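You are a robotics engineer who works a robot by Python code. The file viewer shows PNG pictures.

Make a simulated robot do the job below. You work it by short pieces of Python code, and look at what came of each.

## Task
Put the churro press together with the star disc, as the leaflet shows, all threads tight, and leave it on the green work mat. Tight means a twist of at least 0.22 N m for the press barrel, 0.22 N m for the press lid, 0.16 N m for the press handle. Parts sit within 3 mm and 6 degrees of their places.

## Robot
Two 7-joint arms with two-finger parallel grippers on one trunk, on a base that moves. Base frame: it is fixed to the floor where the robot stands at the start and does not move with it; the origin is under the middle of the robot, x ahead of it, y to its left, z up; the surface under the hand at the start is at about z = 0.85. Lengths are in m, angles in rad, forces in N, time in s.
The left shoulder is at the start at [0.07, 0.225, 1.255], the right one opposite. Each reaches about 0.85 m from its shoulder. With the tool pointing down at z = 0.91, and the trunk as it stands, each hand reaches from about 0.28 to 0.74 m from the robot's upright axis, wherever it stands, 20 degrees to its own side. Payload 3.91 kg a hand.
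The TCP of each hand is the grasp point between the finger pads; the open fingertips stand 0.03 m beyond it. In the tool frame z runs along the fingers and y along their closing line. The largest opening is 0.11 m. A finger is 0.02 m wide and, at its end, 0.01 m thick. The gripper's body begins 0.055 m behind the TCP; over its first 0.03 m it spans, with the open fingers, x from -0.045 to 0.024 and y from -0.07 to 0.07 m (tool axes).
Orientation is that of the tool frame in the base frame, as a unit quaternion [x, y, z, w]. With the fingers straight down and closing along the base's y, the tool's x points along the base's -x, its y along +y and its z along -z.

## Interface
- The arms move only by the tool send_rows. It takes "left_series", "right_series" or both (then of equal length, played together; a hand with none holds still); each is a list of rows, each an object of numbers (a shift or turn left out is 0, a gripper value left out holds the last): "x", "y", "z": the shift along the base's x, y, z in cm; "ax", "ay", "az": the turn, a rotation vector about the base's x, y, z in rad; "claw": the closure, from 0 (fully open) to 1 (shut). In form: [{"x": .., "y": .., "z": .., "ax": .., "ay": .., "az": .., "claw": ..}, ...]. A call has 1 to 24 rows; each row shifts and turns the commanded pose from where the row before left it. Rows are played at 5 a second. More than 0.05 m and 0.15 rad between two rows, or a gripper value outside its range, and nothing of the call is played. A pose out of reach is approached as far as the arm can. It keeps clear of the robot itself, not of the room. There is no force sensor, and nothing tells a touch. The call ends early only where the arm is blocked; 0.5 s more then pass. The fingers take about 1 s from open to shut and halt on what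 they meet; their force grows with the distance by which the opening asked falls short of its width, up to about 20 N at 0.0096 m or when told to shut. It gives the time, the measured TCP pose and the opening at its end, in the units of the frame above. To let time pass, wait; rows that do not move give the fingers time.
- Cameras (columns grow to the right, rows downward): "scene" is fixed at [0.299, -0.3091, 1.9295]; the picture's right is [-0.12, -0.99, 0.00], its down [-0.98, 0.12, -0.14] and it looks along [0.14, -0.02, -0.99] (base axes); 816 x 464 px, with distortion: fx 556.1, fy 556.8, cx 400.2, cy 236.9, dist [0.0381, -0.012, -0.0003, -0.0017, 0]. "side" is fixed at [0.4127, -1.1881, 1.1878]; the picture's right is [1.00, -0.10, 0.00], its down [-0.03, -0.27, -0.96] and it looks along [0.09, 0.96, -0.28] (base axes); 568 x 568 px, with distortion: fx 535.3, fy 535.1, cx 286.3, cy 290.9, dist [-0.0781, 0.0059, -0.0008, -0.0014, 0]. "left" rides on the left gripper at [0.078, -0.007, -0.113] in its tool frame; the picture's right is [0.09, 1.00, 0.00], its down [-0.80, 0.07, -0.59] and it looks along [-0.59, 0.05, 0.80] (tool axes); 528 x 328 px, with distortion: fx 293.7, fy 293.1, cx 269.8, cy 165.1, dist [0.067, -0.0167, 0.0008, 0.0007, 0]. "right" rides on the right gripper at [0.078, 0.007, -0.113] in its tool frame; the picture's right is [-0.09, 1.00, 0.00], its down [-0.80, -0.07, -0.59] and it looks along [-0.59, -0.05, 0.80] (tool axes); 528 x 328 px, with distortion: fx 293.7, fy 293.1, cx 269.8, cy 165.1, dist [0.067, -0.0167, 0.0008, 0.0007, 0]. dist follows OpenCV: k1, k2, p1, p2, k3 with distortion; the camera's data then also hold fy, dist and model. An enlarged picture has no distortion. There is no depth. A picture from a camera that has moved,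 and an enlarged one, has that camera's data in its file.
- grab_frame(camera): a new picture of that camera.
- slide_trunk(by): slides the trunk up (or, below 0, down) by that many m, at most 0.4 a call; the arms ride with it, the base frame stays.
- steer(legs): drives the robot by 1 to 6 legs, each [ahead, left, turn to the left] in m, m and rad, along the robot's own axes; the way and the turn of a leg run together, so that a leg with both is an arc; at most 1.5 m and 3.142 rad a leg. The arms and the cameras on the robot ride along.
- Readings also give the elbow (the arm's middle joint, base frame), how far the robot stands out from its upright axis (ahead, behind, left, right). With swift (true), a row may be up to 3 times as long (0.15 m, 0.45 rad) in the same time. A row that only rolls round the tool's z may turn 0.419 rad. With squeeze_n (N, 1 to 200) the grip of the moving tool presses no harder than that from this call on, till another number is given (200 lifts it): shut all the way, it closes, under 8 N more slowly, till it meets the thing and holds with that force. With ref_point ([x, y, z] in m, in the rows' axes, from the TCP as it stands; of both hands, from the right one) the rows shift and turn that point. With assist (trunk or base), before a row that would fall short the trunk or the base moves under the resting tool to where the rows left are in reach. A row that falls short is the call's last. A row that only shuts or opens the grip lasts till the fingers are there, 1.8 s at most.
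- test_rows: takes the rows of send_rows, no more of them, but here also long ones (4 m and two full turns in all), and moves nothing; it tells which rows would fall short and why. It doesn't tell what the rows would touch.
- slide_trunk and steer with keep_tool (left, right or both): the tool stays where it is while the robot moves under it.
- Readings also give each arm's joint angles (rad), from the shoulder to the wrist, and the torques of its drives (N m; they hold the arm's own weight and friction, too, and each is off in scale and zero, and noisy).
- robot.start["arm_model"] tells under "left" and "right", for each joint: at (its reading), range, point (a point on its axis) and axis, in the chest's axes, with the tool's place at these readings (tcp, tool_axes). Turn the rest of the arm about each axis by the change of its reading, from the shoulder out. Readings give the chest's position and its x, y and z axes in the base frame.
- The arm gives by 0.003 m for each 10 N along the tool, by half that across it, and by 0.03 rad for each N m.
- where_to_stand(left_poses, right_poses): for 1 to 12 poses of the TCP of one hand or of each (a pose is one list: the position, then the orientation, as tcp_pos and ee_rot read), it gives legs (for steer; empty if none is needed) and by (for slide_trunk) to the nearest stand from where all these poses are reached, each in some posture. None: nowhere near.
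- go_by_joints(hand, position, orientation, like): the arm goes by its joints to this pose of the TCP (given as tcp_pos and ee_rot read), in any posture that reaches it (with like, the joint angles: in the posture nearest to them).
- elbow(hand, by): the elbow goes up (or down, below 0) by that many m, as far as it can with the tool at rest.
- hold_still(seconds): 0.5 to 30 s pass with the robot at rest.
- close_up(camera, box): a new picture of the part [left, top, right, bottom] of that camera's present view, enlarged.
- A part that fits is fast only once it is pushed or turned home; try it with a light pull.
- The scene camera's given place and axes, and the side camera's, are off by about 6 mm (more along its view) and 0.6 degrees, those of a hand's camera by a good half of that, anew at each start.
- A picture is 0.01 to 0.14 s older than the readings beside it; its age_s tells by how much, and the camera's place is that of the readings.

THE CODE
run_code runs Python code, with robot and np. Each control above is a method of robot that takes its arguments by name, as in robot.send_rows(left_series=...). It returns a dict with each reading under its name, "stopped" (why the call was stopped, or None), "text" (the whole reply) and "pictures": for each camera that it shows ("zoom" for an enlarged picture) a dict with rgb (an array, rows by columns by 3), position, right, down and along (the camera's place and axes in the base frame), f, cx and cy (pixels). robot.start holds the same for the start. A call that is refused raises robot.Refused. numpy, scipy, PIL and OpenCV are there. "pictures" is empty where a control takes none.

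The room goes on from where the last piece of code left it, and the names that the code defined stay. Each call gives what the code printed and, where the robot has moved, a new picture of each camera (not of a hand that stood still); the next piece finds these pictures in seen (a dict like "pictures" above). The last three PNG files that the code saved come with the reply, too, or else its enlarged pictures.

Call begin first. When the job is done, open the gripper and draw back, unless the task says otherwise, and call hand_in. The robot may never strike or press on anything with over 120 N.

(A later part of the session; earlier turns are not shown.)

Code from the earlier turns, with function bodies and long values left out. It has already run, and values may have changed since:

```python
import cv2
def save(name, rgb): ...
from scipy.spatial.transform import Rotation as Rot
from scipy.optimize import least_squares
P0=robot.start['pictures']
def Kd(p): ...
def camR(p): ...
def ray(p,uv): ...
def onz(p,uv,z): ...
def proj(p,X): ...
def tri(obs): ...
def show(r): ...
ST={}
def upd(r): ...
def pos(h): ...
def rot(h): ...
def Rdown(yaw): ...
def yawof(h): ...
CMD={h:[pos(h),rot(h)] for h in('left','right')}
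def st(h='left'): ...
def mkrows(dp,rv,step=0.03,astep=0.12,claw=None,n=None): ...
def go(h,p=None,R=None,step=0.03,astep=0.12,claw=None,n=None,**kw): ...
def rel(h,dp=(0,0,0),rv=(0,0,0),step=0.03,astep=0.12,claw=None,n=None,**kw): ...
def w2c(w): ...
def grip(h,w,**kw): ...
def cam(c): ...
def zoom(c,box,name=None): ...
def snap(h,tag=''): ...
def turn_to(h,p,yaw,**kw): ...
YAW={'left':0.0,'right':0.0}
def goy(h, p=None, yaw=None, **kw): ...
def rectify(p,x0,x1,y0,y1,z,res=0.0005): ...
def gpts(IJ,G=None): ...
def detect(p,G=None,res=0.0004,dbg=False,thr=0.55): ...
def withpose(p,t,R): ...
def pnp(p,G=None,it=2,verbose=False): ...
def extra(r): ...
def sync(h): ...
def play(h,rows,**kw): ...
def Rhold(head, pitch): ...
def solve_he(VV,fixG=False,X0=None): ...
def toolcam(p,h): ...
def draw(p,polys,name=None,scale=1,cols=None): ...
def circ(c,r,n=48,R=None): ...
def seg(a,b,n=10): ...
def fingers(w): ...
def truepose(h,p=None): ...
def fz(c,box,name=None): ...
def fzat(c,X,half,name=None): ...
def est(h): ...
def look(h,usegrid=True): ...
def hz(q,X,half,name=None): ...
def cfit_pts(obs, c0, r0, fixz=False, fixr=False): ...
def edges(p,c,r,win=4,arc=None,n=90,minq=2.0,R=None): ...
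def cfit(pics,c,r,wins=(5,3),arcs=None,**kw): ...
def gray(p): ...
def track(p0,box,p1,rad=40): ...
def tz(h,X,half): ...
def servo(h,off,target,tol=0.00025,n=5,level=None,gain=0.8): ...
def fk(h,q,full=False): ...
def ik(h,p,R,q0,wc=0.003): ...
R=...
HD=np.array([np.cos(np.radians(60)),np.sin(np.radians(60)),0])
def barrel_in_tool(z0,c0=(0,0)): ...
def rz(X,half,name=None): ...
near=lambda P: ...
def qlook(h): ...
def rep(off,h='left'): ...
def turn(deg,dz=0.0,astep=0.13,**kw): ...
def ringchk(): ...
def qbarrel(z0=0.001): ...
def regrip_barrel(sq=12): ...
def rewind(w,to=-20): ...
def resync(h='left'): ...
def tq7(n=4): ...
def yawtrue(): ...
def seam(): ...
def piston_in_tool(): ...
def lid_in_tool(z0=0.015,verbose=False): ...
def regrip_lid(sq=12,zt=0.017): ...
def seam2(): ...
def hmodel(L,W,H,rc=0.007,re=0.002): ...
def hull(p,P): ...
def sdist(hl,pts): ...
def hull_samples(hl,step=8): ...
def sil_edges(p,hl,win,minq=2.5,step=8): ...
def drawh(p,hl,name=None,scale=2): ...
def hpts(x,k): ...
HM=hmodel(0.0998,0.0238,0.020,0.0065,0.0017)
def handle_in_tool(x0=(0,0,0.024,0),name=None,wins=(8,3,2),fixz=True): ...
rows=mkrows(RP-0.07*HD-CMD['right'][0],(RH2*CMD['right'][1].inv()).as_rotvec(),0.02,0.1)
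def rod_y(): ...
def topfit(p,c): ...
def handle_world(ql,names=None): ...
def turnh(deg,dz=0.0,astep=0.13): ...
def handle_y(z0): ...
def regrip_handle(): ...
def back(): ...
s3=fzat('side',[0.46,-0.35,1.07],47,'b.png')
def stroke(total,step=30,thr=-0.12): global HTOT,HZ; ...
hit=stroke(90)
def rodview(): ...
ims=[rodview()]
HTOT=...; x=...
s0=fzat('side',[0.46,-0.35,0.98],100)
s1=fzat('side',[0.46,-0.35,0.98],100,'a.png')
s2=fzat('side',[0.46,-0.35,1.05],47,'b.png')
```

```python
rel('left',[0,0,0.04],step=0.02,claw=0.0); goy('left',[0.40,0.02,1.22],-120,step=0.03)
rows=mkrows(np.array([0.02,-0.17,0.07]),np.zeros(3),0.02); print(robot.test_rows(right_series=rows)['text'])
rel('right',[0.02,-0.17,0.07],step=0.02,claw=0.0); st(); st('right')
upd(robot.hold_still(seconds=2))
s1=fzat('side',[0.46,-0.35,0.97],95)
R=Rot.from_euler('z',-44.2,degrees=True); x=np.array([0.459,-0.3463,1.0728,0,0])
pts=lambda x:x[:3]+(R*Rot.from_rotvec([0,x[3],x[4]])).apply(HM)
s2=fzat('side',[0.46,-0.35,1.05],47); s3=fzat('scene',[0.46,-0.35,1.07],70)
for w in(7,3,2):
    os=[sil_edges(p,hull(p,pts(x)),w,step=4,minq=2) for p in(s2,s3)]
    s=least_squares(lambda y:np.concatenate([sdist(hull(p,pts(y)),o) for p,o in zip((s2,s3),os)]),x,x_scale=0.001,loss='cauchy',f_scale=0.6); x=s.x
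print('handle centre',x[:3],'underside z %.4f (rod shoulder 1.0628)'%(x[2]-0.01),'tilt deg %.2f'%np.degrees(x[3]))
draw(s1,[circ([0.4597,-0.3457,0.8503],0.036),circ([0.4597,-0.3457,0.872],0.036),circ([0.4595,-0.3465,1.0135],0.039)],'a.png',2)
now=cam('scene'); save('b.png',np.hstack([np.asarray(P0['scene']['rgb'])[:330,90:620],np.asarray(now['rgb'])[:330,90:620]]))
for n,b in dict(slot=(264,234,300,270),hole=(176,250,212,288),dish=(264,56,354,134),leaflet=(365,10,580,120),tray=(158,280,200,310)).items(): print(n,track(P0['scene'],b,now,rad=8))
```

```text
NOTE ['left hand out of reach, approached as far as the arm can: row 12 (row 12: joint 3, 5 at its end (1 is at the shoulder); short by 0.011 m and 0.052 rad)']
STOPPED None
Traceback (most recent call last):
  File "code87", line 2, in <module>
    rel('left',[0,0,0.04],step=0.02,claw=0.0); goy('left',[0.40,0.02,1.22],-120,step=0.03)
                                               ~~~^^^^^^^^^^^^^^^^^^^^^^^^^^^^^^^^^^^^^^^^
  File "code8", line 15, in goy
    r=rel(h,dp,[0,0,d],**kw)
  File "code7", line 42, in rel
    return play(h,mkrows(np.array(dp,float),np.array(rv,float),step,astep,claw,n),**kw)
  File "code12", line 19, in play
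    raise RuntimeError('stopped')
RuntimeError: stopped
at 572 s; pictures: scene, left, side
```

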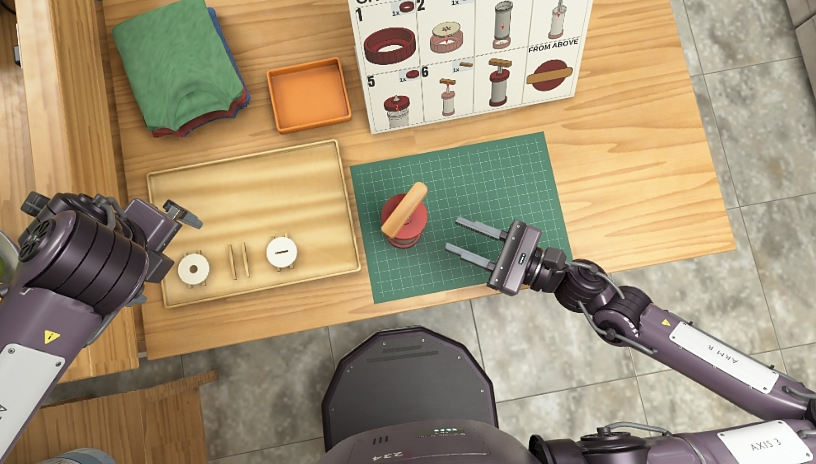

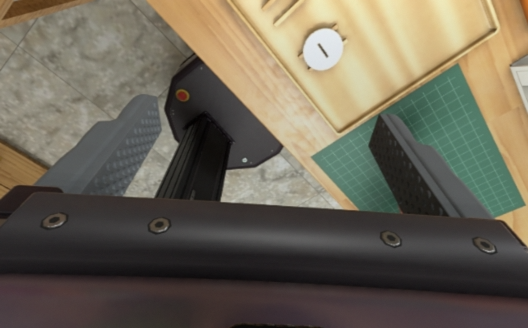

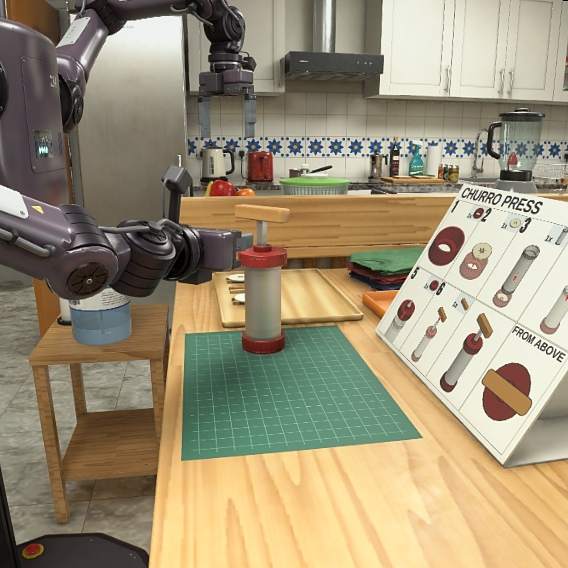

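```python
rows=mkrows(np.array([0.02,-0.15,0.03]),np.zeros(3),0.02); tx=robot.test_rows(right_series=rows)['text']; print(tx)
if tx.startswith('every'): rel('right',[0.02,-0.15,0.03],step=0.02,claw=0.0)
upd(robot.hold_still(seconds=2)); st(); st('right')
s1=fzat('side',[0.46,-0.35,0.97],95)
R=Rot.from_euler('z',-44.2,degrees=True); x=np.array([0.459,-0.3463,1.0728,0,0])
pts=lambda x:x[:3]+(R*Rot.from_rotvec([0,x[3],x[4]])).apply(HM)
s2=fzat('side',[0.46,-0.35,1.05],47); s3=fzat('scene',[0.46,-0.35,1.07],70)
for w in(7,3,2):
    os=[sil_edges(p,hull(p,pts(x)),w,step=4,minq=2) for p in(s2,s3)]
    s=least_squares(lambda y:np.concatenate([sdist(hull(p,pts(y)),o) for p,o in zip((s2,s3),os)]),x,x_scale=0.001,loss='cauchy',f_scale=0.6); x=s.x
print('handle centre',x[:3],'underside z %.4f (rod shoulder 1.0628)'%(x[2]-0.01),'tilt deg %.2f'%np.degrees(x[3]))
draw(s1,[circ([0.4597,-0.3457,0.8503],0.036),circ([0.4597,-0.3457,0.872],0.036),circ([0.4595,-0.3465,1.0135],0.039)],'a.png',2)
now=cam('scene')
for n,b in dict(slot=(264,234,300,270),hole=(176,250,212,288),dish=(264,56,354,134),leaflet=(365,10,580,120),tray=(158,280,200,310)).items(): print(n,track(P0['scene'],b,now,rad=8))
```

```text
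every row is in reach
left pos [ 0.4052 -0.0188  1.219 ] yaw -130.8 z [ 0.0018  0.0008 -1.    ] w 0.1101 | cmd-meas mm [ 0.1  0.5 -0.2] rot [-0.001  -0.0027 -0.    ]
   q [ 2.918  0.791 -2.545  1.948 -1.478  0.792  0.035] tq [ 9.82 -5.26  5.08 -5.56 -0.27 -0.03  0.  ] stopped None t 575.9
right pos [ 0.4217 -0.594   1.079 ] yaw -119.8 z [ 0.495   0.8659 -0.0715] w 0.1098 | cmd-meas mm [ 0.1     0.7975 -2.2   ] rot [ 0.0012 -0.0015 -0.0042]
   q [-0.08   1.888 -0.799  2.058  0.768  0.71  -1.726] tq [ 7.16 11.64  5.26  0.35  1.75  0.18  0.  ] stopped None t 575.9
handle centre [ 0.458  -0.3458  1.0738] underside z 1.0638 (rod shoulder 1.0628) tilt deg -0.03
slot (array([ 0.0271, -0.0046]), np.float32(0.98740286))
hole (array([-0.0411, -0.0031]), np.float32(0.9926336))
dish (array([-0.0033, -0.0036]), np.float32(0.9959052))
leaflet (array([0.0016, 0.0002]), np.float32(0.9997759))
tray (array([ 0.082 , -0.0077]), np.float32(0.9726227))
at 576 s; pictures: scene, right, side, a.png
```

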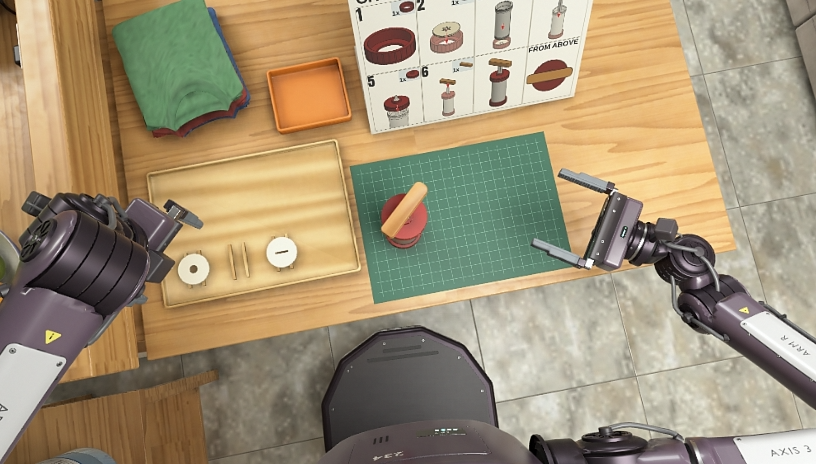

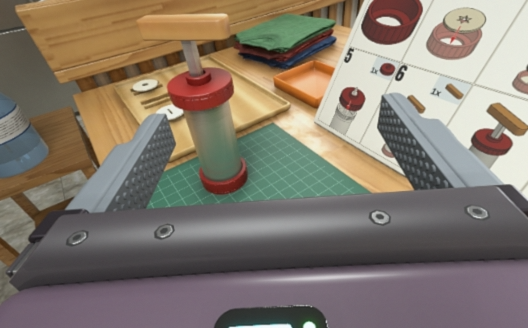

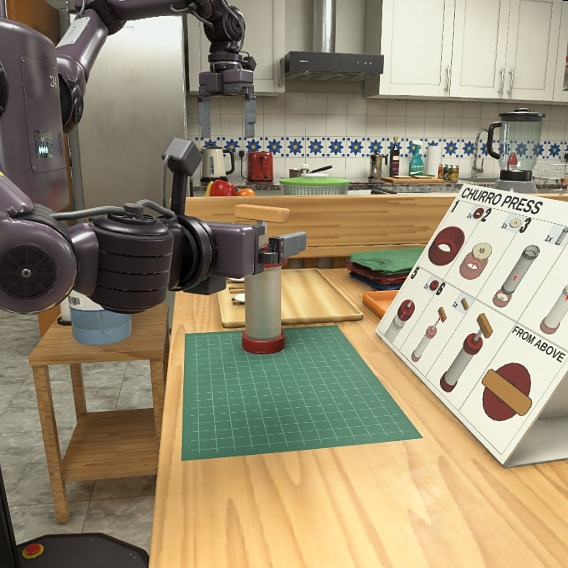

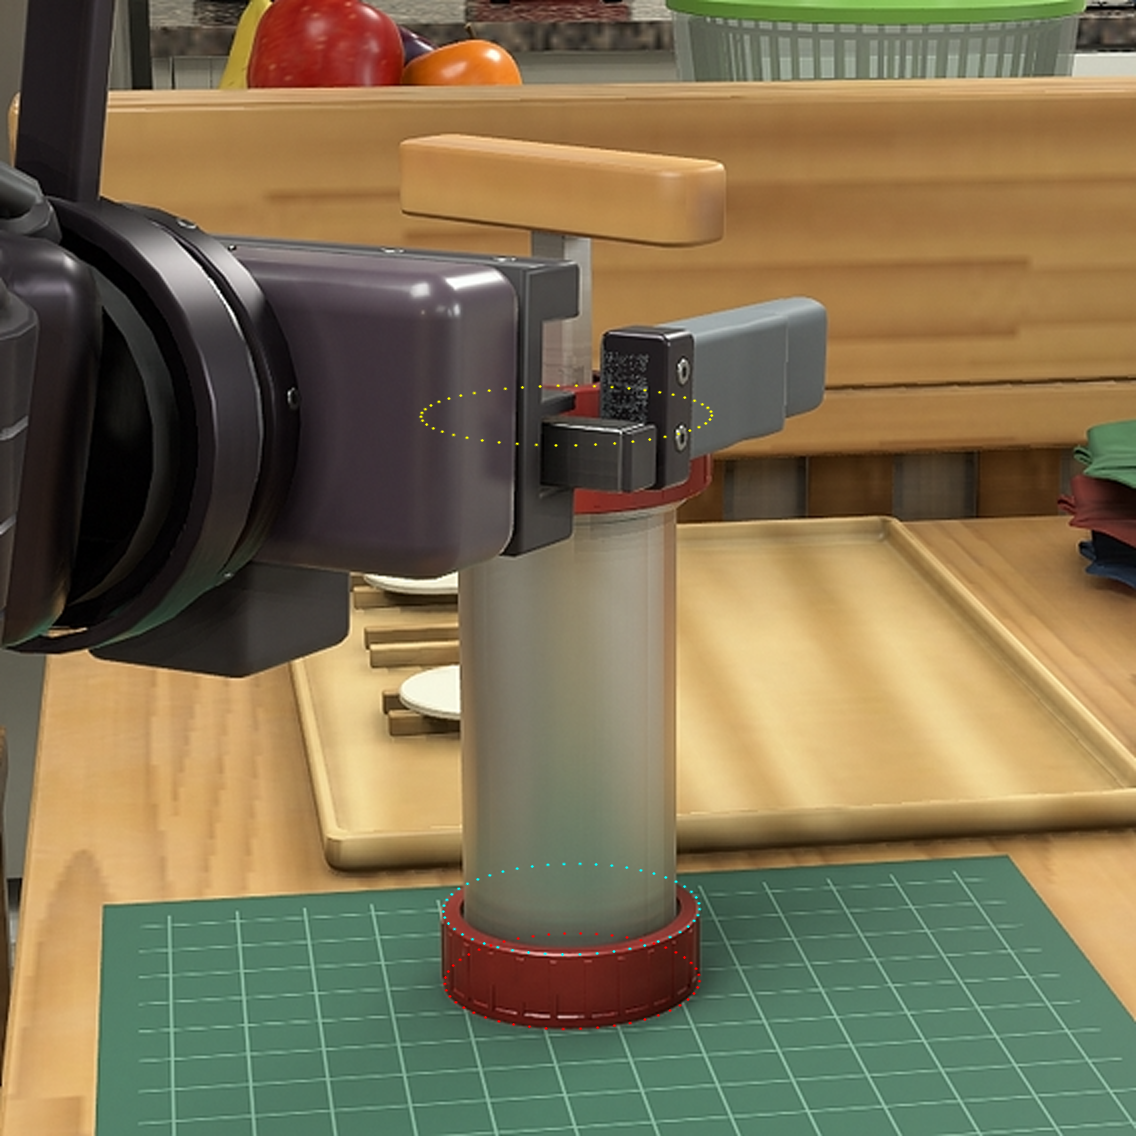

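Request:
hand_in()

```text
Handed in.
```

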